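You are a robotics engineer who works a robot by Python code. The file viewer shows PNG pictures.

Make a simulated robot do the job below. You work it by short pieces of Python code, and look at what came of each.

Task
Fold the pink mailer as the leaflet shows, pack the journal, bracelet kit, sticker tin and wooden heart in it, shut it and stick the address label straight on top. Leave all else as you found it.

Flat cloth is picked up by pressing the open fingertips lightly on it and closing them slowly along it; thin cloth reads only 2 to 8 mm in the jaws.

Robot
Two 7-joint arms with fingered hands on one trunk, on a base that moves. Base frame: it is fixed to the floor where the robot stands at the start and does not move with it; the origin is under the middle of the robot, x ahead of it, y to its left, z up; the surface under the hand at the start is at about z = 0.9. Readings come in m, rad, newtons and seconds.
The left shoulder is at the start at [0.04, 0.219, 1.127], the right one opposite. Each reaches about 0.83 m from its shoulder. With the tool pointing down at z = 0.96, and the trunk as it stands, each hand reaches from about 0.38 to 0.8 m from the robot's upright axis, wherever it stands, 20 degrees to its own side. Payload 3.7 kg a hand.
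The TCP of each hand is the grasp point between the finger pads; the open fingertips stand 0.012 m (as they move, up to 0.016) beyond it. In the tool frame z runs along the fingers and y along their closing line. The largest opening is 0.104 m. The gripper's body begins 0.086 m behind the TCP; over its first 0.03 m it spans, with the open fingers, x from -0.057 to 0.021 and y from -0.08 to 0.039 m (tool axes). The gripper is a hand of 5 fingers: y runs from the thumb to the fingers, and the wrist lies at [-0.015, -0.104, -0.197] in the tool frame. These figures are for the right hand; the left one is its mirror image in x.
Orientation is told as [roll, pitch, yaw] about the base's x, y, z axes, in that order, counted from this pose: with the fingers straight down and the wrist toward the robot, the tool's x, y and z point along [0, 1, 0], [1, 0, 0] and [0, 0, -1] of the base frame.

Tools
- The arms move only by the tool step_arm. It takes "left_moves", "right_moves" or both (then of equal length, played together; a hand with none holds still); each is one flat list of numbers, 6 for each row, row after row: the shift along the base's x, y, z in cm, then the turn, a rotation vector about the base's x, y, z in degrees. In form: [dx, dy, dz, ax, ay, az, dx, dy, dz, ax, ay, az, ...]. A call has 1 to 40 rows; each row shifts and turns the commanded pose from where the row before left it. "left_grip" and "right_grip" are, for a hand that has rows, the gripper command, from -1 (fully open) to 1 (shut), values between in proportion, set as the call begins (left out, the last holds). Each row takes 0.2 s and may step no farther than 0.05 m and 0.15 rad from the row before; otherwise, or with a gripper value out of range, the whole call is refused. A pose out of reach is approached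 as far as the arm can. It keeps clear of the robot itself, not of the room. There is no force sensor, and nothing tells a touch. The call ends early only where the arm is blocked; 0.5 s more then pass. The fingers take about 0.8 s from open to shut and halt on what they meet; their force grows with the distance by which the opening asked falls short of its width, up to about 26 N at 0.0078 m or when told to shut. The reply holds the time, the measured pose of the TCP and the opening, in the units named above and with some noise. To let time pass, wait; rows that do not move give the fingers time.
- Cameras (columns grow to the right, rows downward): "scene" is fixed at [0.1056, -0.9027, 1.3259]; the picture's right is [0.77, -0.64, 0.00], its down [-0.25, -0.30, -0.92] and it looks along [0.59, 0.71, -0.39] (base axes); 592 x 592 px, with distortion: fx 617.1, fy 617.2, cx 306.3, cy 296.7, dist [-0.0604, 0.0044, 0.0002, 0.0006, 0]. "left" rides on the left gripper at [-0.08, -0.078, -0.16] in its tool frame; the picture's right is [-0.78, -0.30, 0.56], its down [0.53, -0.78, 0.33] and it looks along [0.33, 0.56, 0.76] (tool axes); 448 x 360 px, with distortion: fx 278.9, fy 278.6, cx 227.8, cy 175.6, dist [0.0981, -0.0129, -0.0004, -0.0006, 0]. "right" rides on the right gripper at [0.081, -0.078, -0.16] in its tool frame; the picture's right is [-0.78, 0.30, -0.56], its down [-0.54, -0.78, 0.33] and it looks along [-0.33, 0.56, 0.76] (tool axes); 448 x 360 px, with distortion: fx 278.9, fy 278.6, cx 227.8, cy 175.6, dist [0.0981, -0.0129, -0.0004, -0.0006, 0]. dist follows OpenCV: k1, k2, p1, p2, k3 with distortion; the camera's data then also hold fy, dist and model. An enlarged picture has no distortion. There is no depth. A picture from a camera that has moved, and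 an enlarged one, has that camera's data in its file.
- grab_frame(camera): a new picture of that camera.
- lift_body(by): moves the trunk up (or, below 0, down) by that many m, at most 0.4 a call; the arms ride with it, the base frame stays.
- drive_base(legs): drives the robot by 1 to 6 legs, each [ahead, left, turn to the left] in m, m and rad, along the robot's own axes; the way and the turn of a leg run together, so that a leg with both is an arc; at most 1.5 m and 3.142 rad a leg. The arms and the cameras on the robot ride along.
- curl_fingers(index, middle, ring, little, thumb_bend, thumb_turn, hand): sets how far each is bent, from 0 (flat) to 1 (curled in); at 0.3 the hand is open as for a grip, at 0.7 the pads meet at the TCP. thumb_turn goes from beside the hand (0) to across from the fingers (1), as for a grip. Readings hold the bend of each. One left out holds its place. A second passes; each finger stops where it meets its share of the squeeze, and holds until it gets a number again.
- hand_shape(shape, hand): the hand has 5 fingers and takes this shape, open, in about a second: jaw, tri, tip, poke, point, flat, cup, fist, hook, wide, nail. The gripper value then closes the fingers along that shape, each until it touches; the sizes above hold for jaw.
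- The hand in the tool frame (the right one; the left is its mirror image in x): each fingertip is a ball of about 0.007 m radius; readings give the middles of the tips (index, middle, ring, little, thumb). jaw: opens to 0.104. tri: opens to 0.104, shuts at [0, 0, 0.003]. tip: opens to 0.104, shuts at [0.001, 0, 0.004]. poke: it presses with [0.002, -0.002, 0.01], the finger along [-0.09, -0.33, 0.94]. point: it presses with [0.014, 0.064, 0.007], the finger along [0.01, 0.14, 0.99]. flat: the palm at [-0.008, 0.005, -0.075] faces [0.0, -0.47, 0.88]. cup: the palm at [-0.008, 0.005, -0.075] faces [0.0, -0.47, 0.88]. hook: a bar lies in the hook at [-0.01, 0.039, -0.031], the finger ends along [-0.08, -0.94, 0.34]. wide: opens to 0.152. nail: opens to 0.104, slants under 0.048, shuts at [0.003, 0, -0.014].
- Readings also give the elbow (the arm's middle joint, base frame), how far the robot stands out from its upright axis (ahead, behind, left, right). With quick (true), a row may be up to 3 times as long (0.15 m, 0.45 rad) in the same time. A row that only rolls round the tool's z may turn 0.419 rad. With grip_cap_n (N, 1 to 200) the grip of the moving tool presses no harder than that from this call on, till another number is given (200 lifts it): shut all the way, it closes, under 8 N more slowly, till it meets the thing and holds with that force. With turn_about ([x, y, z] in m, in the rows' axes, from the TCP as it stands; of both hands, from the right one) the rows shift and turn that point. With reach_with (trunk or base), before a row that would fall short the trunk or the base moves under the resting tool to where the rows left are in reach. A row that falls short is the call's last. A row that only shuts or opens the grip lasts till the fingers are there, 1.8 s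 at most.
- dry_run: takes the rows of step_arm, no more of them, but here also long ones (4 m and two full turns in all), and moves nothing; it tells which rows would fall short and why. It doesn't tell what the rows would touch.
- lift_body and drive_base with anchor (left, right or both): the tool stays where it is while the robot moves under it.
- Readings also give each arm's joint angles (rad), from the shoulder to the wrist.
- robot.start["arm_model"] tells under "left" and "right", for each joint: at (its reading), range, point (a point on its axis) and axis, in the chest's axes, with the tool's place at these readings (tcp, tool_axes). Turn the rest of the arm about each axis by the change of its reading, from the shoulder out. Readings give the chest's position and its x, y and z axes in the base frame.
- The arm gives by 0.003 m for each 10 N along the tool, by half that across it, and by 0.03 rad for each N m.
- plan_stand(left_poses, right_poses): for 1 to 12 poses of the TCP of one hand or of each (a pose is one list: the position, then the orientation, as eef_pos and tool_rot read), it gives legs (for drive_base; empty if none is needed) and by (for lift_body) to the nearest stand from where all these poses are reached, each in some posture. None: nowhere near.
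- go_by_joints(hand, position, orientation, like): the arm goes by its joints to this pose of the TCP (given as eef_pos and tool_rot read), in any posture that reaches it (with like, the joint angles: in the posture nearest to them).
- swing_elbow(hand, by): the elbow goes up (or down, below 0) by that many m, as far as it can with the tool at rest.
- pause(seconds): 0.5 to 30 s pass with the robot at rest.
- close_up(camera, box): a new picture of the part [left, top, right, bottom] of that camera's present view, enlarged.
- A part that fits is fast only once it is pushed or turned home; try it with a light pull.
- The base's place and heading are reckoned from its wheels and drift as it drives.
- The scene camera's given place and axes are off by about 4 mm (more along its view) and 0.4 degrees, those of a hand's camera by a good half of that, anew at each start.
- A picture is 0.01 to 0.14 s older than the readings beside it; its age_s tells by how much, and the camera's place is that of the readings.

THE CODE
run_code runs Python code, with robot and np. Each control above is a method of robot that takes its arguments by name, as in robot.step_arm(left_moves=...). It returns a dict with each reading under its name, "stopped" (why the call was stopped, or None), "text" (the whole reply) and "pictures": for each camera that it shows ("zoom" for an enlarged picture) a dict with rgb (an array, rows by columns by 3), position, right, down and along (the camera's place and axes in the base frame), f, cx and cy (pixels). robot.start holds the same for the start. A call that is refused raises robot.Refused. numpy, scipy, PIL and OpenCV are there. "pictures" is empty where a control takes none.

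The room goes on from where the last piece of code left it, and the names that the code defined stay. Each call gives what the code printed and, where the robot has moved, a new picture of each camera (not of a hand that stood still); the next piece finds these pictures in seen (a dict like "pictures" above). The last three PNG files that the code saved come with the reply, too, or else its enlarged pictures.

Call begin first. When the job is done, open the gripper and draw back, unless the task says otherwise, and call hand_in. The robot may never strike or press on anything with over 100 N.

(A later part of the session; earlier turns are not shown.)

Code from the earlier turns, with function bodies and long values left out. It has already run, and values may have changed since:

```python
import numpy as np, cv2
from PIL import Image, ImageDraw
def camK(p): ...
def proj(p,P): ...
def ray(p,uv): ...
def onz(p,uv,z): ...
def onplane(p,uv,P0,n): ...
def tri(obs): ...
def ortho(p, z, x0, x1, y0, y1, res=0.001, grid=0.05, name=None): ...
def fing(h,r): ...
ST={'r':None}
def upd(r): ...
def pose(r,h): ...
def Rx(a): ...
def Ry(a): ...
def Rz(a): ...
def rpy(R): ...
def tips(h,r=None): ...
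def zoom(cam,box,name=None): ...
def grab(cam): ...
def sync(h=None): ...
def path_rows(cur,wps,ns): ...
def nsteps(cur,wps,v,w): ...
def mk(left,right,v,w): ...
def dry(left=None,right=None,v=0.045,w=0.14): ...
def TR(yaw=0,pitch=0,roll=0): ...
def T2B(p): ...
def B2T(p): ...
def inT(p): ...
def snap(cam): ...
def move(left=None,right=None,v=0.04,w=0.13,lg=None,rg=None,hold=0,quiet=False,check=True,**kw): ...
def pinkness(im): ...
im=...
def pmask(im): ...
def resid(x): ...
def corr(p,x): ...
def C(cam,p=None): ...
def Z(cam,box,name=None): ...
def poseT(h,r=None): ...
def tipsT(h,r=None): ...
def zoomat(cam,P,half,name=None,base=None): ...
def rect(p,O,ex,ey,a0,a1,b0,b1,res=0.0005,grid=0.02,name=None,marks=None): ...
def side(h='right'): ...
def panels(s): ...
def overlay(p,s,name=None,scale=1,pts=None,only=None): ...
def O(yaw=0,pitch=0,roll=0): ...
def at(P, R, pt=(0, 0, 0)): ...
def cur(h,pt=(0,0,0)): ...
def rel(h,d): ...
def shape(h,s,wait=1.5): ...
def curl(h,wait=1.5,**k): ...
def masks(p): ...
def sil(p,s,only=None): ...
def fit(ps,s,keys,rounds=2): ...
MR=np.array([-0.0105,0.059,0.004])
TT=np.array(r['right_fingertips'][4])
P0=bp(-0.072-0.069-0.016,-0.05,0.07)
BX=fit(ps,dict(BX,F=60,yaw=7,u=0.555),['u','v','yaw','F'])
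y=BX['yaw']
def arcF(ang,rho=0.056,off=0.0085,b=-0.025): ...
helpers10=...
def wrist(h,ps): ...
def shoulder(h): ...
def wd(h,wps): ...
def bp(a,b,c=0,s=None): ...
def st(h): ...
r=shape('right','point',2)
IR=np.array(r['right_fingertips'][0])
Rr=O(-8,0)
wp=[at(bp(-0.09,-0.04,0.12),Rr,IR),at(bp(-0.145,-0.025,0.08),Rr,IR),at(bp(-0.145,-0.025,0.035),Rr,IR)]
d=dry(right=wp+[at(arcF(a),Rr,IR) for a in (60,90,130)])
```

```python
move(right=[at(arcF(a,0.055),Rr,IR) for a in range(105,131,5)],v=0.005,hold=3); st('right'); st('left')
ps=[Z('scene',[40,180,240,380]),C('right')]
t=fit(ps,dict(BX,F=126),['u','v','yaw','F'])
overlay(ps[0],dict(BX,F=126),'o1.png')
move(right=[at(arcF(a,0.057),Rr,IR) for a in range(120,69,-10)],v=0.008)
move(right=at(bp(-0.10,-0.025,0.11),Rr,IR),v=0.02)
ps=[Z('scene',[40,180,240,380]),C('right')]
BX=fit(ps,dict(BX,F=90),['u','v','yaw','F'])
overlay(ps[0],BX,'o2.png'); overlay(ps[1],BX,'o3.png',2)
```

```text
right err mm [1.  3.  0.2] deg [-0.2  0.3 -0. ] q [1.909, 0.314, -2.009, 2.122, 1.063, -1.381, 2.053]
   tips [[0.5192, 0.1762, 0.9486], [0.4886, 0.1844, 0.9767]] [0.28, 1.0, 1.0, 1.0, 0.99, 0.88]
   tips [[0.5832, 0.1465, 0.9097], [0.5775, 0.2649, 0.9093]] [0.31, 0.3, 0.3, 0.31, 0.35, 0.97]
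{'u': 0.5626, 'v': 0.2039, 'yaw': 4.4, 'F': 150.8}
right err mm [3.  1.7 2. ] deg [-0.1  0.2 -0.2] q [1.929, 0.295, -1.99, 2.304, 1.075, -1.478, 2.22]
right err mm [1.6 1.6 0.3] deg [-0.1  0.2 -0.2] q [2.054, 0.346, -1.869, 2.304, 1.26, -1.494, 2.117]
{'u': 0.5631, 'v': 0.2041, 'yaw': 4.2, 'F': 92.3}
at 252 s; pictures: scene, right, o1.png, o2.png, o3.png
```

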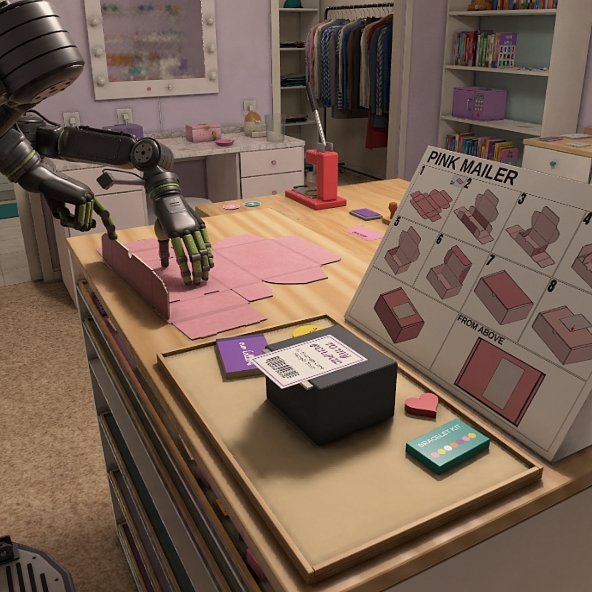

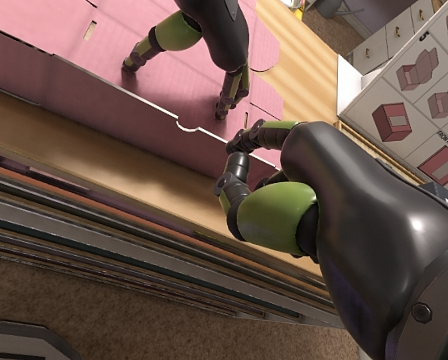

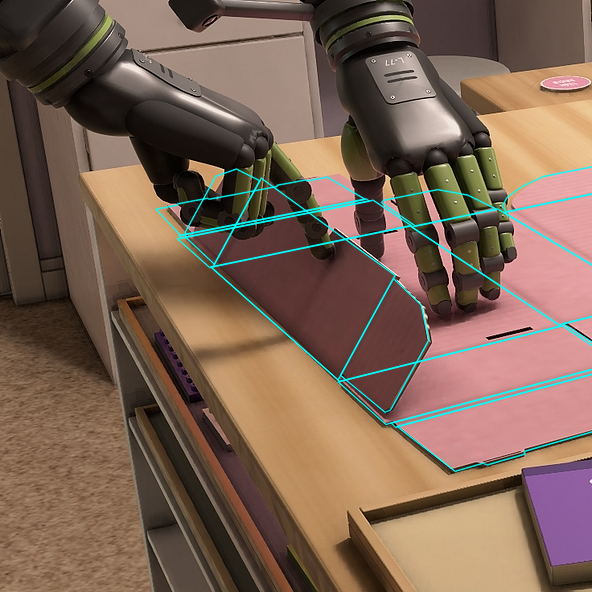

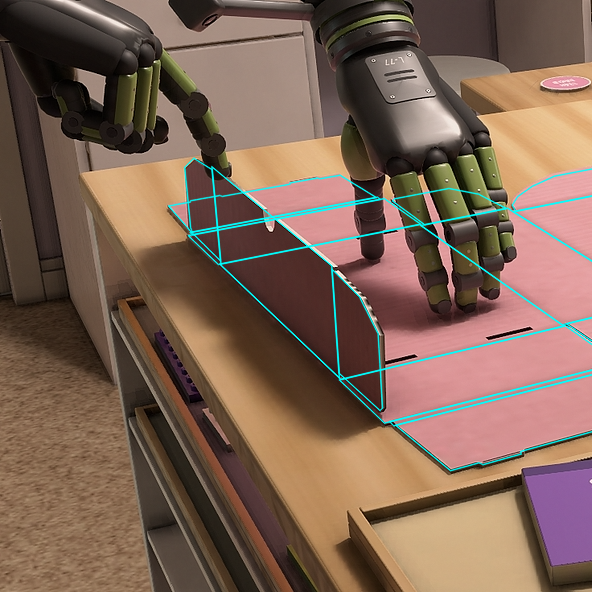

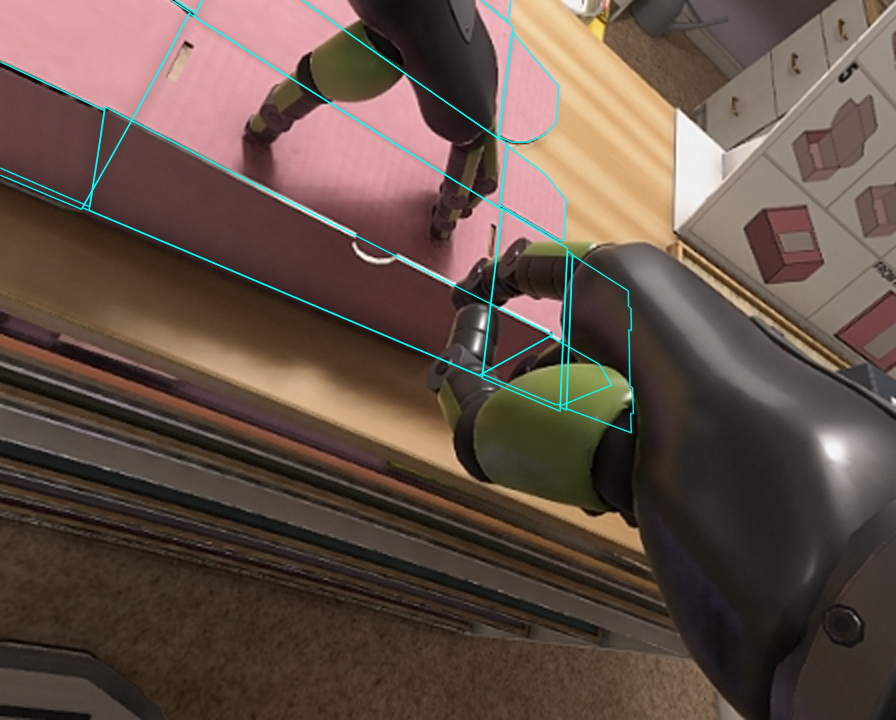

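```python
move(left=at(bp(0.02,0.0,0.12),O(-90+y)),right=at(bp(-0.09,-0.10,0.16),O(0,0),IR),v=0.03)
move(left=at([0.55,0.50,1.03],O(-80,-15)))
shape('left','poke',2); r=curl('left',index=0.0,wait=3); IL=np.array(r['left_fingertips'][0])
shape('right','jaw',2)
y=BX['yaw']
move(right=at(bp(-0.072,0.006,0.11),O(y,0)),rg=0.1,hold=4)
print(ST['r']['right_fingertips'])
wp=[at([0.60,0.45,0.93],O(-85,-20),IL),at([0.61,0.29,0.912],O(-85,-20),IL),at([0.53,0.29,0.955],O(-85,-20),IL)]
wd('left',wp); dry(left=wp)
```

```text
left err mm [ 1.8  0.9 -1.1] deg [ 0.  -0.1  0.1] q [1.634, 0.36, -1.532, 1.201, 2.007, -1.134, -0.71]
right err mm [ 0.5  1.9 -0.6] deg [-0.3 -0.   0. ] q [2.19, 0.74, -1.873, 2.372, 1.323, -1.37, 1.658]
left err mm [ 0.6  0.8 -1.9] deg [-0.1 -0.1  0.1] q [1.438, 1.052, -1.302, 1.262, 2.311, -1.361, -1.241]
left poke [0.71, 0.93, 0.95, 0.96, 1.0, 1.0] [[-0.0024, 0.0013, 0.0027], [0.0094, -0.0046, -0.0465], [0.0254, -0.0076, -0.055], [0.0369, -0.0093, -0.062], [-0.0062, -0.0032, -0.0406]]
left [0.19, 0.93, 0.95, 0.96, 1.0, 1.0] [[-0.0093, 0.0737, -0.0038], [0.0094, -0.0046, -0.0465], [0.0254, -0.0076, -0.055], [0.0369, -0.0093, -0.062], [-0.0062, -0.0032, -0.0406]]
right jaw [0.31, 0.3, 0.3, 0.3, 0.34, 0.97] [[0.0062, 0.0577, 0.0028], [-0.0112, 0.0591, 0.0037], [-0.0279, 0.06, 0.0003], [-0.0436, 0.0572, -0.0193], [0.0002, -0.0602, 0.0014]]
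right err mm [ 2.   2.4 -0.1] deg [-0.5 -0.  -0.1] q [1.972, 0.321, -1.89, 1.967, 1.183, -1.271, 1.676]
[[0.0059, 0.0297, 0.0046], [-0.0111, 0.0305, 0.0038], [-0.0283, 0.0309, 0.0001], [-0.0422, 0.0335, -0.0117], [0.0, -0.0302, 0.0029]]
  wrist [0.604 0.684 1.051] d 0.603
  wrist [0.614 0.524 1.033] d 0.567
  wrist [0.534 0.524 1.076] d 0.481
every row is in reach
left fingertips at the last pose, as now bent (base frame): [[0.571, 0.176, 0.983], [0.601, 0.275, 0.97], [0.618, 0.279, 0.976], [0.63, 0.282, 0.981], [0.586, 0.273, 0.964]]
at 273 s; pictures: scene, right, left
```

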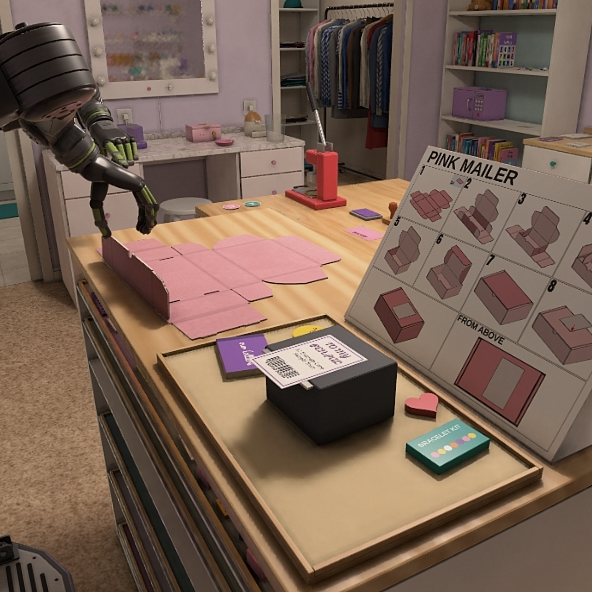

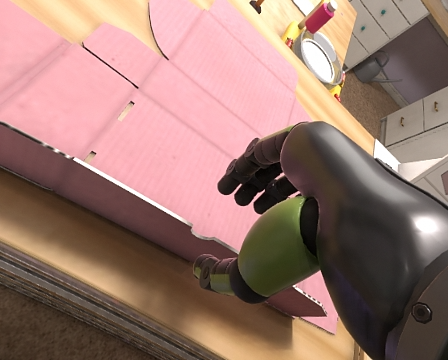

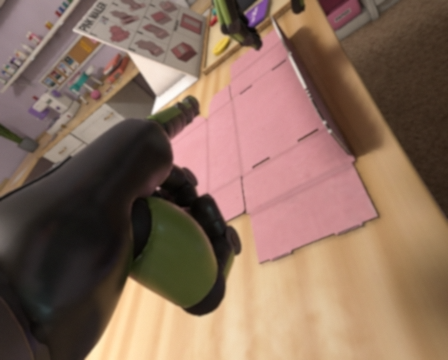

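```python
r=curl('left',index=0.0,wait=2); IL=np.array(r['left_fingertips'][0])
move(right=at(bp(-0.0715,0.006,0.042),O(y,0)),v=0.012)
r=move(right=rel('right',[0,0,0]),rg=1,hold=6,grip_cap_n=16); print(r['right_grip_width'],r['right_bend'],r['right_fingertips'])
G0=cur('right')[0]
move(right=at(G0+[-0.01,0,0.04],O(y,3)),v=0.006)
r=move(right=at(G0+[-0.02,0,0.08],O(y,7)),v=0.006,hold=2); print(r['right_grip_width'])
zs=Z('scene',[50,130,350,400],'o1.png')
```

```text
left [0.0, 0.93, 0.95, 0.96, 1.0, 1.0] [[-0.0116, 0.0975, -0.025], [0.0094, -0.0046, -0.0465], [0.0254, -0.0076, -0.055], [0.0369, -0.0093, -0.062], [-0.0062, -0.0032, -0.0406]]
right err mm [2.8 1.2 1.6] deg [-0.5  0.  -0.1] q [1.862, 0.283, -1.995, 1.958, 1.019, -1.216, 1.782]
right err mm [2.6 1.2 1.8] deg [-0.5  0.1 -0. ] q [1.862, 0.284, -1.995, 1.958, 1.018, -1.216, 1.78]
0.0001 [0.7, 0.71, 0.71, 0.72, 0.69, 1.0] [[0.0067, 0.0029, 0.004], [-0.0103, 0.0032, 0.0039], [-0.0267, 0.0033, -0.0006], [-0.0434, 0.0021, -0.0117], [0.0009, -0.0091, 0.0026]]
right err mm [1.2 1.5 1.8] deg [-0.5  0.2 -0.1] q [1.93, 0.312, -1.913, 1.963, 1.189, -1.253, 1.684]
right err mm [1.4 3.2 2.1] deg [-0.5  0.1  0.1] q [1.997, 0.323, -1.841, 1.93, 1.37, -1.293, 1.578]
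0.0001
at 285 s; pictures: scene, right, o1.png
```

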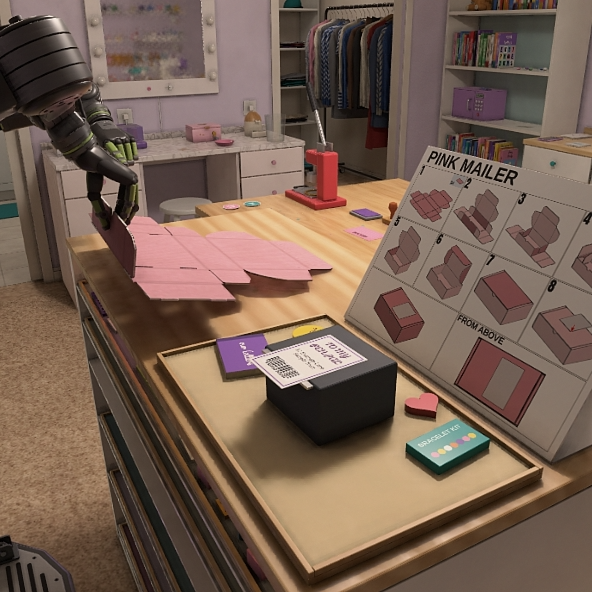

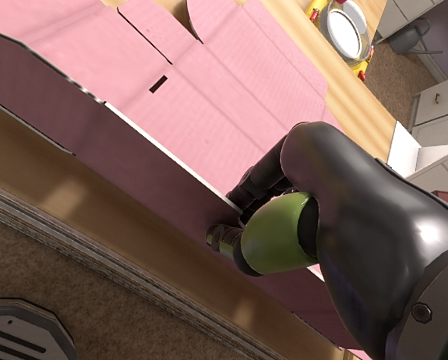

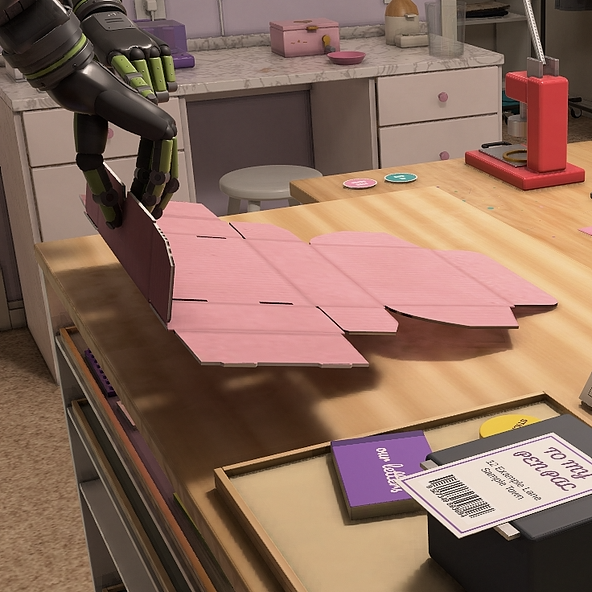

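```python
r=move(right=at(G0+[-0.04,0,0.085],O(y+3,7)),v=0.005,hold=2)
move(left=at([0.585,0.44,0.95],O(-85,-20),IL),v=0.02)
ps=[Z('scene',[50,130,350,400]),C('right'),C('left')]
t=fit(ps,dict(BX,u=0.525,z=0.97,pitch=12,yaw=7,F=85,B=2,lid=2,roll=0),['u','v','z','yaw','pitch','roll','B','lid'],3)
overlay(ps[0],t,'o1.png'); overlay(ps[2],t,'o2.png',2)
P,F=panels(t); print(np.round(P['B'],3),np.round(P['eBL'],3),np.round(P['iL'][[0,1,-2,-1]],3))
```

```text
right err mm [1.3 1.9 0.9] deg [-0.5 -0.  -0.2] q [2.011, 0.344, -1.82, 2.0, 1.375, -1.3, 1.58]
left err mm [-0.   0.6  0.6] deg [-0.3  0.1  0.3] q [1.229, 0.749, -1.279, 0.609, 2.381, -1.532, -1.756]
{'u': 0.5094, 'v': 0.194, 'z': 0.9694, 'yaw': -2.2, 'pitch': 14.3, 'roll': -1.5, 'B': 5.0, 'lid': -1.7}
[[0.576 0.08  0.954]
 [0.643 0.078 0.943]
 [0.65  0.3   0.938]
 [0.583 0.302 0.949]] [[0.586 0.302 0.948]
 [0.589 0.365 0.947]
 [0.592 0.369 0.946]
 [0.635 0.367 0.939]
 [0.647 0.342 0.937]
 [0.649 0.3   0.938]] [[0.449 0.385 0.982]
 [0.454 0.452 0.979]
 [0.581 0.447 0.947]
 [0.582 0.38  0.948]]
at 288 s; pictures: scene, right, left, o1.png, o2.png
```

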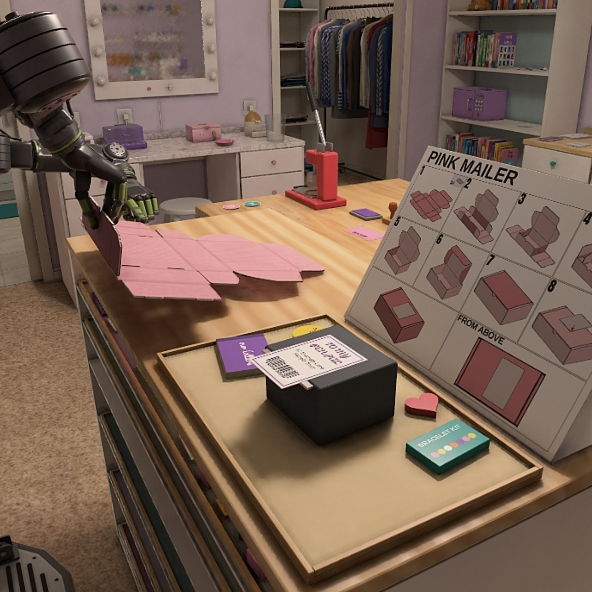

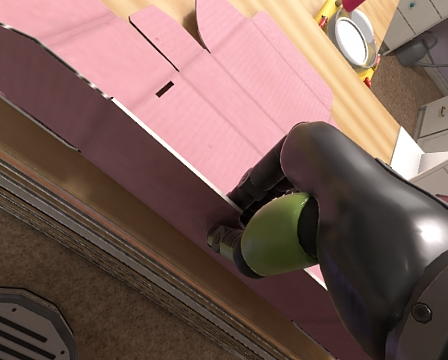

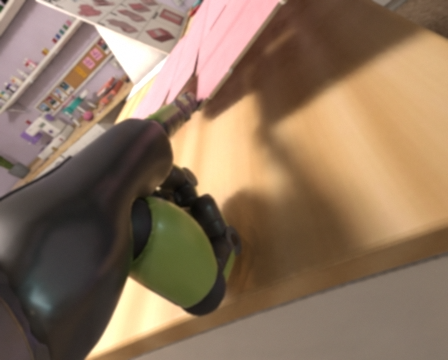

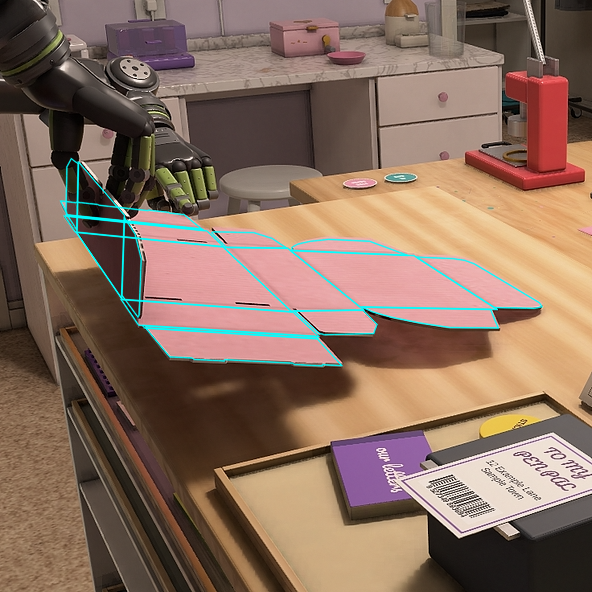

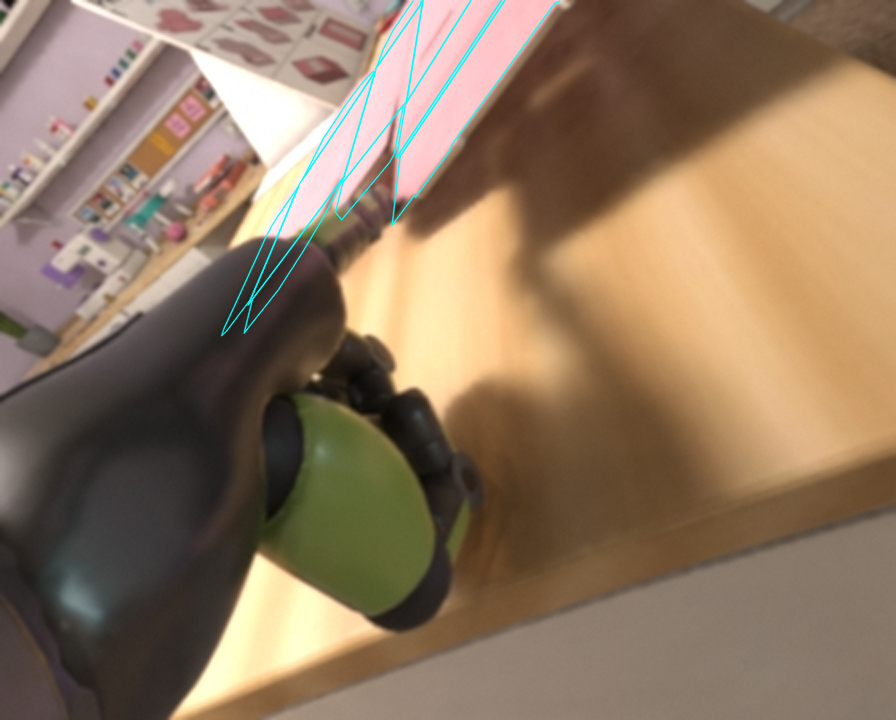

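```python
helpers11 = r'''
FM=[((0.008,0.026,-0.081),(0.048,0.026,0.016)),((-0.010,0.030,-0.082),(0.050,0.032,0.017)),((-0.027,0.024,-0.084),(0.050,0.032,0.016)),((-0.043,0.018,-0.088),(0.0445,0.022,0.015))]
def chain(base,L,tip,bulge,k=1.0):
    base=np.array(base); tip=np.array(tip); d=np.linalg.norm(tip-base)
    qs=np.linspace(0,1.75,176); ex=L[0]+L[1]*np.cos(qs)+L[2]*np.cos((1+k)*qs); ey=L[1]*np.sin(qs)+L[2]*np.sin((1+k)*qs)
    i=np.argmin(np.abs(np.hypot(ex,ey)-d)); q=qs[i]; ph=np.arctan2(ey[i],ex[i])
    e=(tip-base)/d; n=bulge(e); n=n-e*np.dot(n,e); n/=np.linalg.norm(n)
    d1=e*np.cos(ph)+n*np.sin(ph); d2=e*np.cos(ph-q)+n*np.sin(ph-q)
    return [base,base+L[0]*d1,base+L[0]*d1+L[1]*d2,tip]
def handmodel(h,ft=None,nailthumb=False):
    ft=np.array(ft if ft is not None else ST['r'][h+'_fingertips'],float).copy()
    if h=='left': ft[:,0]*=-1
    S=[]
    def cap(n,a,b,r0,r1=None,m=None):
        a=np.array(a,float); b=np.array(b,float); r1=r1 or r0; m=m or max(2,int(np.linalg.norm(b-a)/(0.7*min(r0,r1)))+1)
        for t in np.linspace(0,1,m): S.append((n,a+(b-a)*t,r0+(r1-r0)*t))
    for i,nm in enumerate(['index','middle','ring','little']):
        J=chain(FM[i][0],FM[i][1],ft[i],lambda e:np.array([0,e[2],-e[1]]))
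        cap(nm+'1',J[0],J[1],0.009,0.008); cap(nm+'2',J[1],J[2],0.008,0.0075); cap(nm+'T',J[2],J[3],0.0075,0.007)
        cap('palm',(-0.015+0.5*(FM[i][0][0]+0.015),-0.05,-0.122),np.array(FM[i][0])+[0,-0.008,-0.005],0.02,0.012)
    tb=np.array([0.004,-0.028,-0.095]); t=ft[4]
    if nailthumb: J=[tb,t+[0,-0.016,-0.033],t+[0,-0.02,0],t]
    else: J=chain(tb,(0.0485,0.030,0.022),t,lambda e:np.array([0,-0.78,-0.63]),1.0)
    cap('thumb1',J[0],J[1],0.014,0.012); cap('thumb2',J[1],J[2],0.009); cap('thumbT',J[2],J[3],0.008,0.007)
    cap('thenar',(-0.025,-0.045,-0.115),(0.0,-0.04,-0.112),0.023)
    cap('flange',(-0.015,-0.072,-0.153),(-0.015,-0.104,-0.197),0.04,0.048)
    cap('camera',(0.085,-0.085,-0.169),(0.087,-0.089,-0.174),0.022); cap('camera',(0.085,-0.089,-0.174),(0.0,-0.085,-0.17),0.01)
    N=[s[0] for s in S]; P=np.array([s[1] for s in S]); Rr=np.array([s[2] for s in S])
    if h=='left': P[:,0]*=-1
    return N,P,Rr
def place(hm,ps): return B2T(ps[0]+hm[1]@ps[1].T)
def pdist(X,poly,F):
    O_,e,t,n=F; q=np.stack([(poly-O_)@e,(poly-O_)@t],1); x=np.stack([(X-O_)@e,(X-O_)@t],1); hgt=(X-O_)@n
    a=q; b=np.roll(q,-1,0); ab=b-a
    tt=np.clip(((x[:,None]-a)*ab).sum(2)/(ab*ab).sum(1),0,1); dd=np.linalg.norm(x[:,None]-a-tt[...,None]*ab,axis=2).min(1)
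    c=((a[:,1]>x[:,None,1])!=(b[:,1]>x[:,None,1]))&(x[:,None,0]<ab[:,0]*(x[:,None,1]-a[:,1])/(ab[:,1]+1e-12)+a[:,0])
    ins=c.sum(1)%2==1
    return np.where(ins,np.abs(hgt),np.hypot(dd,hgt))-0.0015
def clear(hm,ps,s=None,thr=0.004,other=None,tag='',show=True):
    X=place(hm,ps); N,_,Rr=hm; out={}
    def add(ob,d):
        for i in np.where(d<thr)[0]:
            k=(N[i],ob); out[k]=min(out.get(k,1),d[i])
    du=np.maximum(0,np.maximum(0.4335-X[:,0],X[:,1]-0.575)); dz=X[:,2]-0.8997
    add('table',np.where(dz>0,np.hypot(du,dz),np.where(du>0,du,dz))-Rr)
    if s is not None:
        P,F=panels(s)
        for n in P: add(n,pdist(X,P[n],F[n])-Rr)
    if other is not None:
        Y=place(other[0],other[1]); D=np.linalg.norm(X[:,None]-Y[None],axis=2)-Rr[:,None]-other[0][2][None]
        add('OTHER',D.min(1)-0.008)
    if show: print(tag,' '.join('%s/%s:%d'%(k[0],k[1],round(v*1000)) for k,v in sorted(out.items(),key=lambda kv:kv[1])[:9]))
    return out
def drawhand(im,p,h,hm=None,ps=None,scale=1):
    hm=hm or handmodel(h); X=place(hm,ps or pose(ST['r'],h)); uv=proj(p,X); d=(X-p['position'])@p['along']
    for (a,b),r,dd in zip(uv,hm[2],d):
        if a>-5000: cv2.circle(im,(int(a*scale),int(b*scale)),int(r/dd*p['f']*scale),(255,255,0),1)
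    return im
'''
open('helpers11.py','w').write(helpers11); exec(helpers11)
FT_poke_flat_L=ST['r']['left_fingertips']
move(left=rel('left',[0.0,0.05,0.03]),v=0.015)
shape('left','flat',2.5)
FT_flat_L=ST['r']['left_fingertips']; IL=np.array(FT_flat_L[0])
r=move(right=at(G0+[-0.035,0,0.115],O(y+8,9)),v=0.005,hold=2)
ps=[Z('scene',[30,100,350,380]),C('right'),C('left')]
t=fit(ps,dict(t,z=0.995,pitch=18,yaw=4),['u','v','z','yaw','pitch','roll','B','lid'],3)
im=overlay(ps[0],t); drawhand(im,ps[0],'right'); drawhand(im,ps[0],'left'); Image.fromarray(im).save('o1.png')
im=overlay(ps[2],t,None,2); drawhand(im,ps[2],'left',scale=2); Image.fromarray(im).save('o2.png')
P,F=panels(t); print(np.round(P['B'],3),np.round(P['eBL'],3),np.round(P['iL'][[0,1,-2,-1]],3))
```

```text
STOPPED: None ['left hand out of reach, approached as far as the arm can: row 4 (row 4: the arm is stretched; short by 0.008 m and 0.0 rad)']
Traceback (most recent call last):
  File "code41", line 63, in <module>
    move(left=rel('left',[0.0,0.05,0.03]),v=0.015)
    ~~~~^^^^^^^^^^^^^^^^^^^^^^^^^^^^^^^^^^^^^^^^^^
RuntimeError: stopped
at 290 s; pictures: scene, left
```

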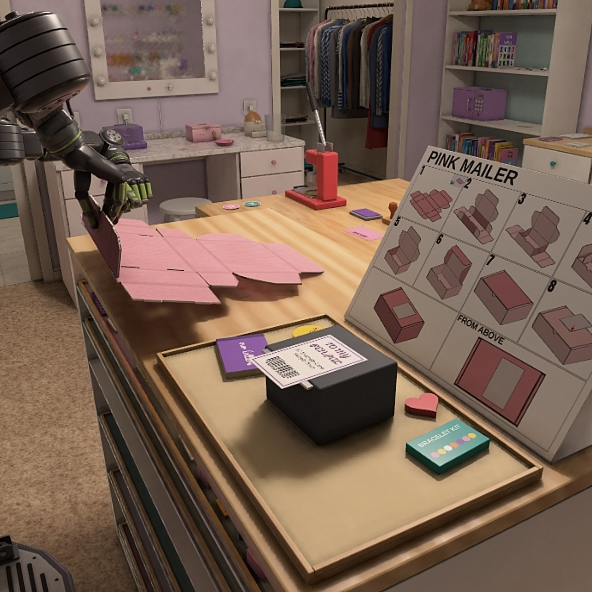

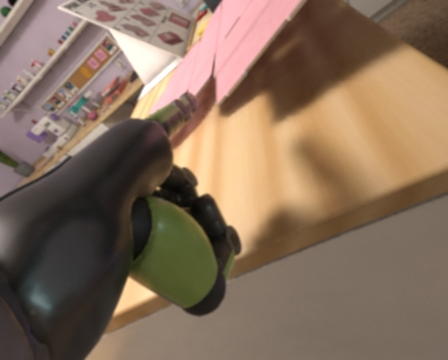

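```python
print(np.round(tipsT('left'),3))
move(left=at([0.55,0.53,1.0],O(-65,-15),IL),v=0.015)
shape('left','flat',2.5)
FT_flat_L=ST['r']['left_fingertips']; IL=np.array(FT_flat_L[0])
r=move(right=at(G0+[-0.03,0,0.11],O(20,9)),v=0.005,w=0.025,hold=2)
ps=[Z('scene',[30,100,350,380]),C('right'),C('left')]
t=fit(ps,dict(t,u=0.52,v=0.215,z=0.99,pitch=17,yaw=14),['u','v','z','yaw','pitch','roll','B','lid'],3)
im=overlay(ps[0],t); drawhand(im,ps[0],'right'); Image.fromarray(im).save('o1.png')
im=overlay(ps[2],t,None,2); drawhand(im,ps[2],'left',scale=2); Image.fromarray(im).save('o2.png')
P,F=panels(t); print(np.round(P['B'],3),np.round(P['eBL'],3),np.round(P['iL'][[0,1,-2,-1]],3))
```

```text
[[0.587 0.488 0.982]
 [0.599 0.592 0.964]
 [0.615 0.599 0.971]
 [0.626 0.604 0.977]
 [0.584 0.587 0.959]]
left err mm [-1.7 -3.9 -2.5] deg [ 0.3 -0.4 -0.4] q [1.208, 1.278, -1.285, 1.251, 2.381, -1.201, -1.401]
left flat [0.0, 0.0, 0.0, 0.0, 0.71, 0.0] [[-0.0117, 0.0981, -0.0272], [0.0113, 0.1052, -0.0196], [0.0317, 0.0979, -0.0241], [0.0553, 0.0758, -0.0364], [-0.0389, 0.056, -0.0471]]
right err mm [0.5 1.7 1.9] deg [-0.2 -0.2  0. ] q [2.016, 0.398, -1.768, 1.929, 1.482, -1.227, 1.227]
{'u': 0.5194, 'v': 0.2098, 'z': 0.9894, 'yaw': 11.4, 'pitch': 17.7, 'roll': -0.0, 'B': 3.1, 'lid': 0.8}
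[[0.609 0.115 0.968]
 [0.673 0.128 0.95 ]
 [0.629 0.345 0.95 ]
 [0.565 0.332 0.968]] [[0.568 0.333 0.967]
 [0.556 0.395 0.967]
 [0.558 0.399 0.966]
 [0.6   0.408 0.955]
 [0.617 0.386 0.951]
 [0.628 0.345 0.951]] [[0.418 0.382 1.01 ]
 [0.407 0.448 1.009]
 [0.531 0.473 0.969]
 [0.547 0.408 0.968]]
at 298 s; pictures: scene, right, left, o1.png, o2.png
```

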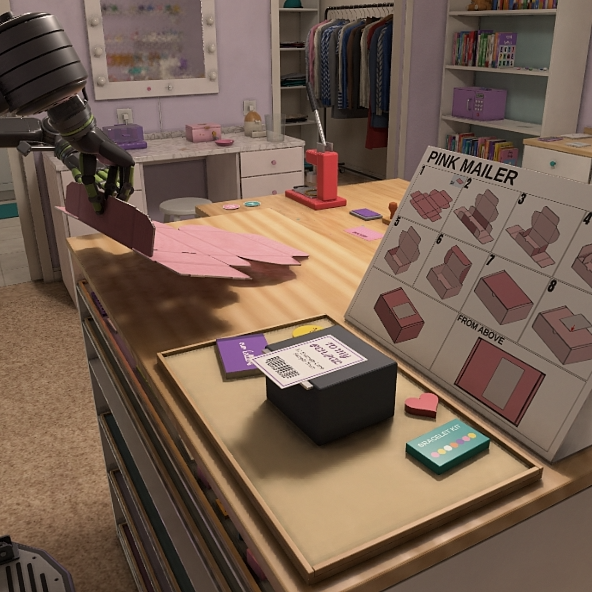

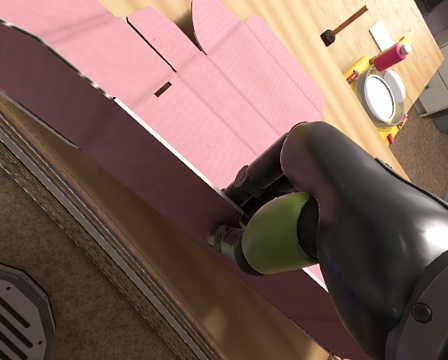

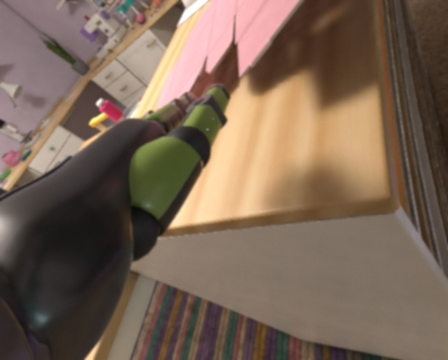

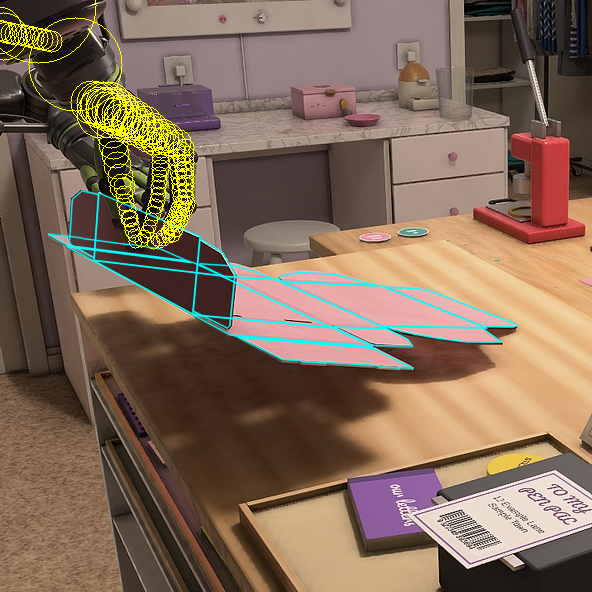

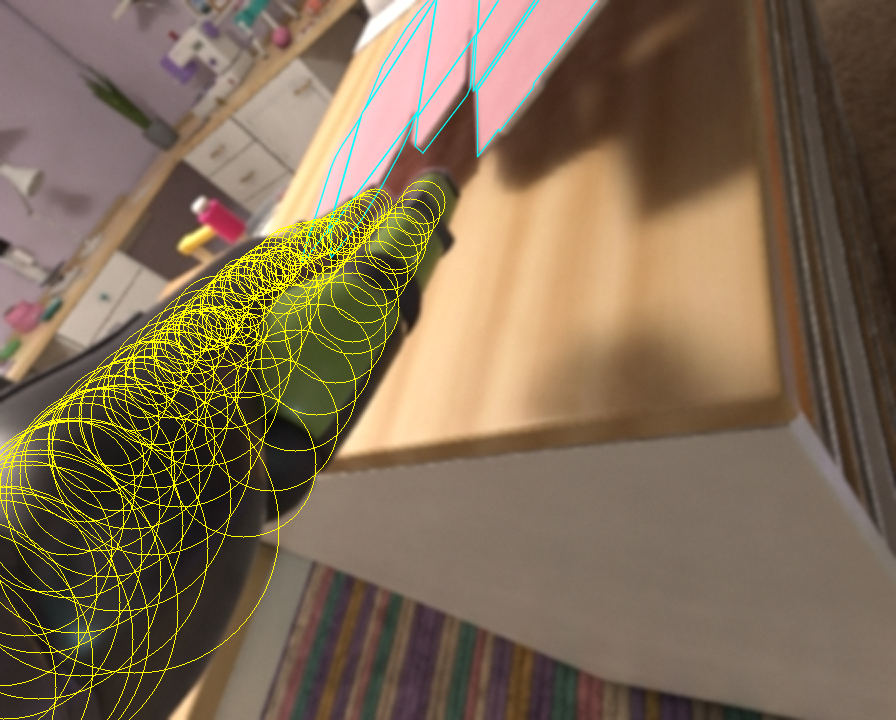

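```python
hmL=handmodel('left')
P,F=panels(t); fc=(P['F'][0]+P['F'][3])/2; print(fc)
y=t['yaw']; BX=dict(u=fc[0]+0.072*np.cos(np.radians(y)),v=fc[1]+0.072*np.sin(np.radians(y)),yaw=y,F=92); print(BX)
def RL(roll,pitch=-20,dy=0): return Rz(BX['yaw'])@Ry(-roll)@O(-90+dy,pitch)
def arcB(ang,rho=0.057,off=0.0085,b=0.09):
    A=np.radians(ang); return bp(0.072+rho*np.cos(A)+off*np.sin(A),b,0.0015+rho*np.sin(A)-off*np.cos(A))
wp=[at(bp(0.125,0.26,0.045),RL(0,-20,4),IL),at(bp(0.125,0.2,0.016),RL(0),IL),at(bp(0.125,0.15,0.014),RL(0),IL),at(bp(0.125,0.09,0.014),RL(0),IL)]
wd('left',wp)
for w in wp: clear(hmL,w,t,0.006)
arc=[(20,5),(30,15),(45,30),(60,45),(75,55),(90,60)]
for a,ro in arc:
    w=at(arcB(a),RL(ro),IL); clear(hmL,w,dict(BX,B=a),0.004,tag=str(a)); wp.append(w)
dry(left=wp)
```

```text
[0.45216161 0.19624236 1.01129038]
{'u': np.float64(0.5227411301471008), 'v': np.float64(0.21047369001132904), 'yaw': 11.4, 'F': 92}
  wrist [0.554 0.736 1.035] d 0.588
  wrist [0.583 0.68  1.006] d 0.592
  wrist [0.593 0.631 1.004] d 0.583
  wrist [0.605 0.572 1.004] d 0.575
 
 middleT/table:5
 middleT/table:3 ringT/table:4
 little1/wL:-9 little2/wL:-9 ring1/wL:-6 ring2/wL:-4 littleT/wL:0 middle1/wL:2 middleT/table:3 ringT/table:4 middle2/wL:4
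20 little1/wL:-10 ring2/wL:-9 index2/eBL:-9 middle2/wL:-8 ring1/wL:-8 little2/wL:-7 index1/eBL:-7 index2/B:-7 middle1/wL:-6
30 little1/wL:-10 ring2/wL:-9 index2/eBL:-9 middle2/wL:-8 ring1/wL:-8 little2/wL:-7 index1/eBL:-7 index2/B:-7 middle1/wL:-6
45 little1/wL:-10 ring2/wL:-9 index2/eBL:-9 middle2/wL:-8 ring1/wL:-8 little2/wL:-7 index1/eBL:-7 index2/B:-7 middle1/wL:-6
60 little1/wL:-10 ring2/wL:-9 index2/eBL:-9 middle2/wL:-8 ring1/wL:-8 little2/wL:-7 index1/eBL:-7 index2/B:-7 middle1/wL:-6
75 ring1/wL:-9 index2/eBL:-9 middle1/wL:-9 middle2/wL:-9 ring2/wL:-7 index1/eBL:-7 index2/B:-6 thumb2/eBL:-5 indexT/B:-5
90 index2/eBL:-9 index1/eBL:-8 middle1/wL:-7 index2/B:-6 middle2/wL:-5 indexT/B:-4 thumb2/eBL:-3 ring1/wL:-2 indexT/eBL:-2
every row is in reach
left fingertips at the last pose, as now bent (base frame): [[0.629, 0.2, 0.956], [0.644, 0.19, 0.974], [0.653, 0.199, 0.993], [0.661, 0.224, 1.015], [0.61, 0.246, 0.934]]
at 298 s; pictures: scene
```

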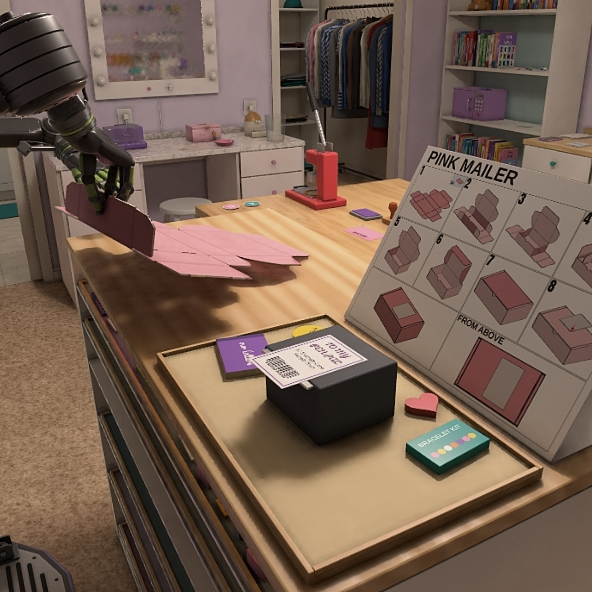

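```python
wp=[at(bp(0.125,0.26,0.045),RL(0,-20,4),IL),at(bp(0.125,0.2,0.018),RL(0,-23),IL),at(bp(0.125,0.15,0.016),RL(0,-24),IL),at(bp(0.125,0.092,0.016),RL(0,-24),IL)]
for w in wp: clear(hmL,w,None,0.008)
move(left=wp[:2],v=0.012)
move(left=wp[2:],v=0.008)
zs=Z('scene',[30,100,350,380],'o1.png')
# set the front down again; the wall's foot stays where it is now
P,F=panels(t); 
Gd=np.array([fc[0]+0.003,fc[1]+0.006,0.9425]); print(cur('right')[0],Gd)
```

```text
middleT/table:7
 middleT/table:5 ringT/table:6
 middleT/table:5 ringT/table:6
left err mm [-0.9 -2.  -3.1] deg [ 0.2 -0.3  0. ] q [1.112, 0.716, -1.22, 0.595, 2.41, -1.398, -1.782]
left err mm [-1.1 -1.7 -2. ] deg [-0.1 -0.3 -0.1] q [1.091, 0.623, -1.223, 0.78, 2.377, -1.175, -1.637]
[0.46135259 0.20484736 1.052     ] [0.45516161 0.20224236 0.9425    ]
at 305 s; pictures: scene, left, o1.png
```

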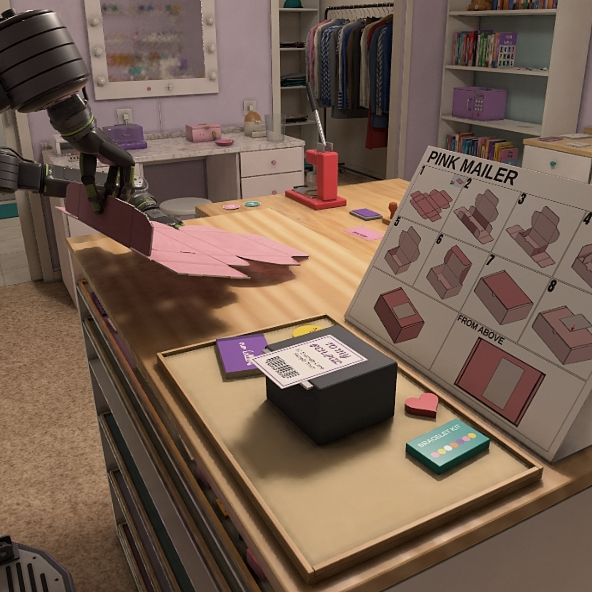

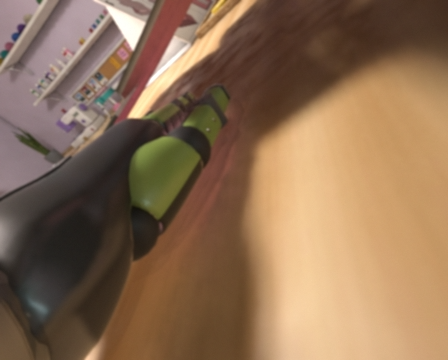

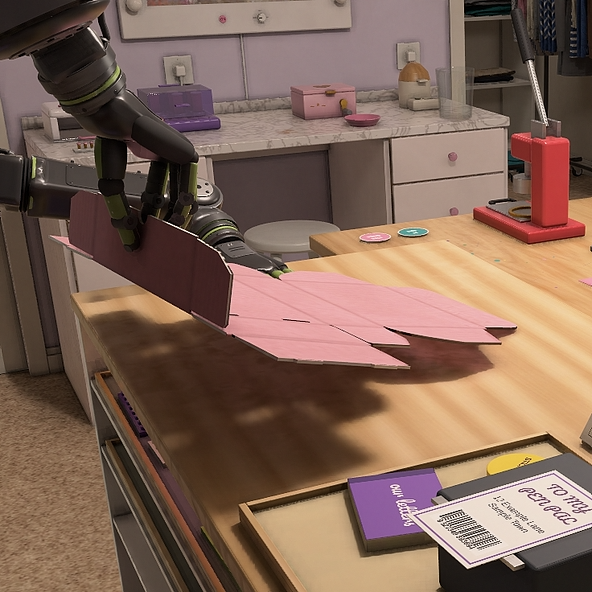

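```python
move(right=at(Gd+[0,0,0.03],O(20,2)),v=0.006)
move(right=at(Gd+[0,0,0.001],O(20,0)),left=at(bp(0.127,0.092,0.022),RL(3,-27),IL),v=0.004,hold=2)
ps=[Z('scene',[30,100,350,380]),C('right')]
t=fit(ps,dict(BX,z=0.907,pitch=-4,roll=0,B=15,lid=0,wL=15),['u','v','z','yaw','pitch','roll','B','lid'],3)
im=overlay(ps[0],t); Image.fromarray(im).save('o1.png')
overlay(ps[1],t,'o2.png',2); 
```

```text
right err mm [3.1 1.1 1.5] deg [-0.3 -0.1 -0.2] q [1.876, 0.407, -1.902, 2.096, 1.068, -1.15, 1.513]
left err mm [-2.9 -1.  -1.5] deg [ 0.1 -0.4 -0.1] q [1.065, 0.621, -1.18, 0.775, 2.4, -1.166, -1.71]
right err mm [0.6 1.9 1.5] deg [-0.4  0.4 -0.3] q [1.803, 0.4, -1.939, 2.114, 0.929, -1.154, 1.588]
{'u': 0.5212, 'v': 0.2082, 'z': 0.9156, 'yaw': 10.4, 'pitch': -5.6, 'roll': -0.5, 'B': 8.6, 'lid': -3.4}
at 310 s; pictures: scene, right, left, o1.png, o2.png
```

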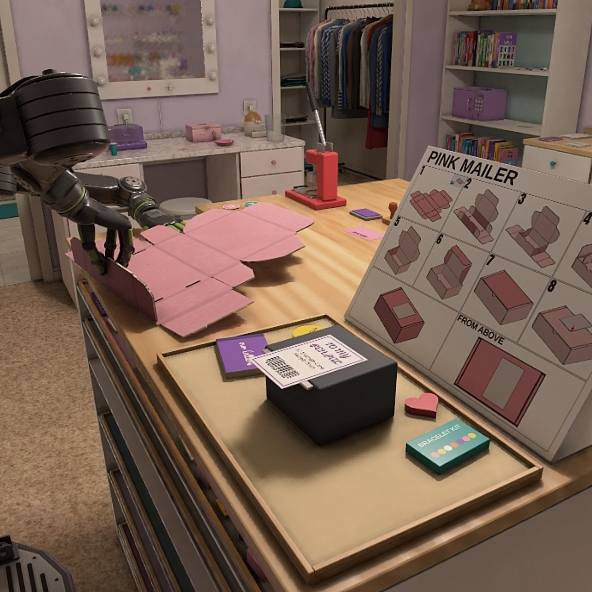

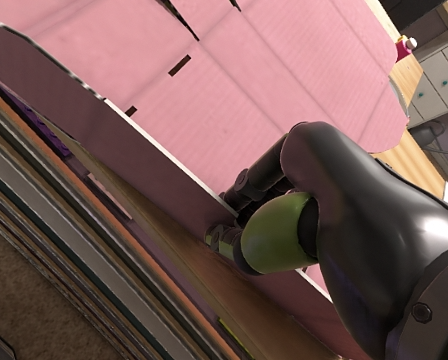

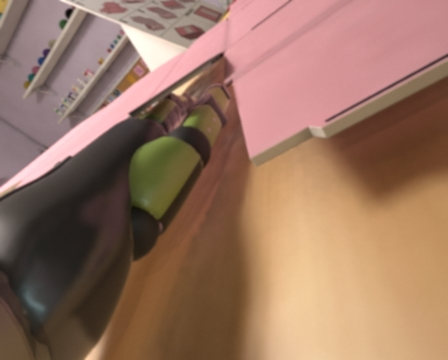

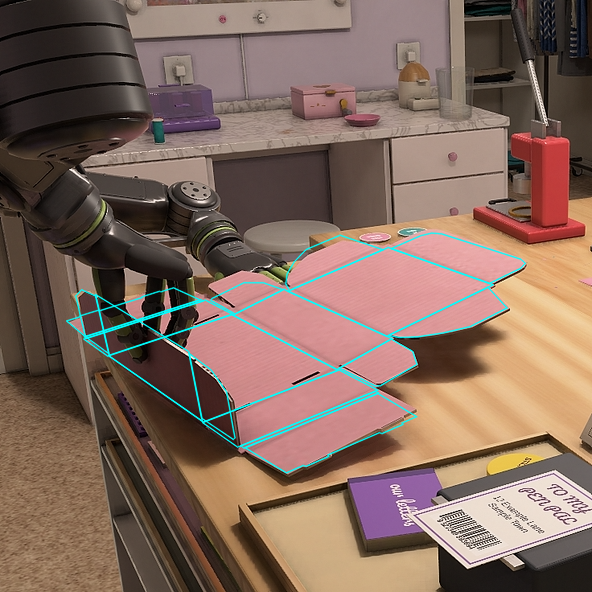

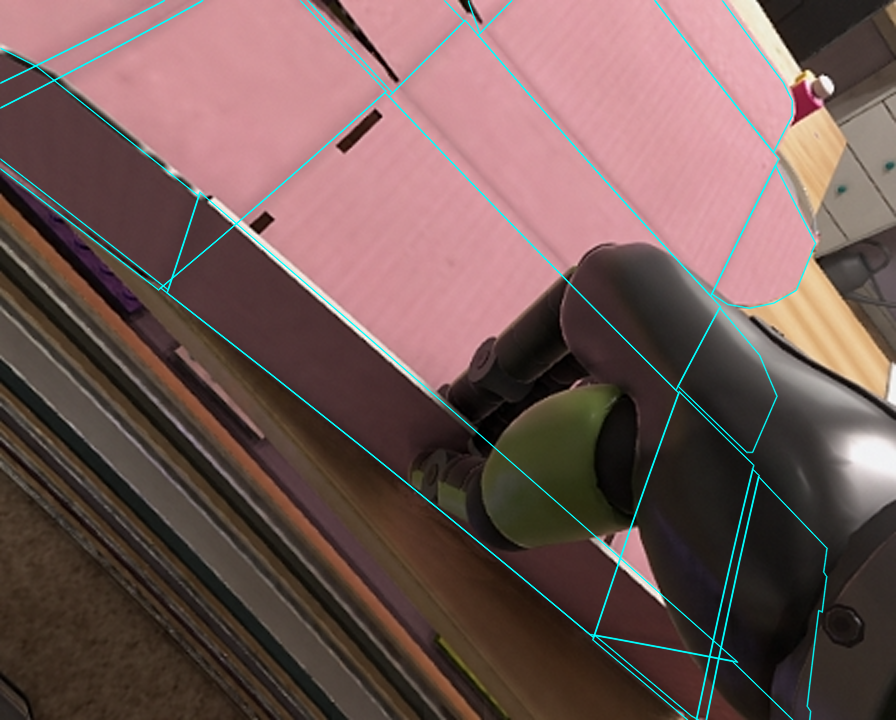

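```python
BX.update(u=0.5215,v=0.2085,yaw=10.6)
y=BX['yaw']
r=move(right=rel('right',[0,0,-0.004]),rg=-1,hold=6,grip_cap_n=200); print(r['right_fingertips'])
Rp=O(y,0)
hmR=handmodel('right')
w=at(bp(0.005,0.025,0.006),Rp,MR)
clear(hmR,w,dict(BX,B=125),0.01)
move(right=[at(bp(0.003,0.02,0.035),Rp,MR),w],v=0.005,hold=2); st('right')
ps=[Z('scene',[30,100,350,380]),C('right')]
t=fit(ps,dict(BX,B=25,lid=0,wL=15),['u','v','yaw','B','lid'],2)
im=overlay(ps[0],t); Image.fromarray(im).save('o1.png')
overlay(ps[1],t,'o2.png',2); 
```

```text
right err mm [0.9 2.6 1.3] deg [-0.1 -0.1 -0.4] q [1.799, 0.396, -1.958, 2.115, 0.899, -1.145, 1.609]
[[0.0062, 0.0573, 0.0033], [-0.0105, 0.0592, 0.004], [-0.027, 0.0592, 0.0001], [-0.0428, 0.055, -0.0181], [0.0013, -0.0591, 0.0017]]
 middleT/base:-4 indexT/base:-3 middleT/table:-1 ringT/base:0 indexT/table:0 ringT/table:3 thumb1/F:8
right err mm [2.6 1.  8. ] deg [-0.3 -1.8 -0.7] q [1.724, 0.229, -1.963, 2.0, 0.85, -1.279, 1.815]
   tips [[0.5199, 0.2504, 0.9164], [0.4061, 0.2256, 0.9145]] [0.31, 0.3, 0.3, 0.32, 0.34, 0.97]
{'u': 0.5255, 'v': 0.2104, 'yaw': 10.8, 'B': 29.8, 'lid': -7.7}
at 315 s; pictures: scene, right, o1.png, o2.png
```

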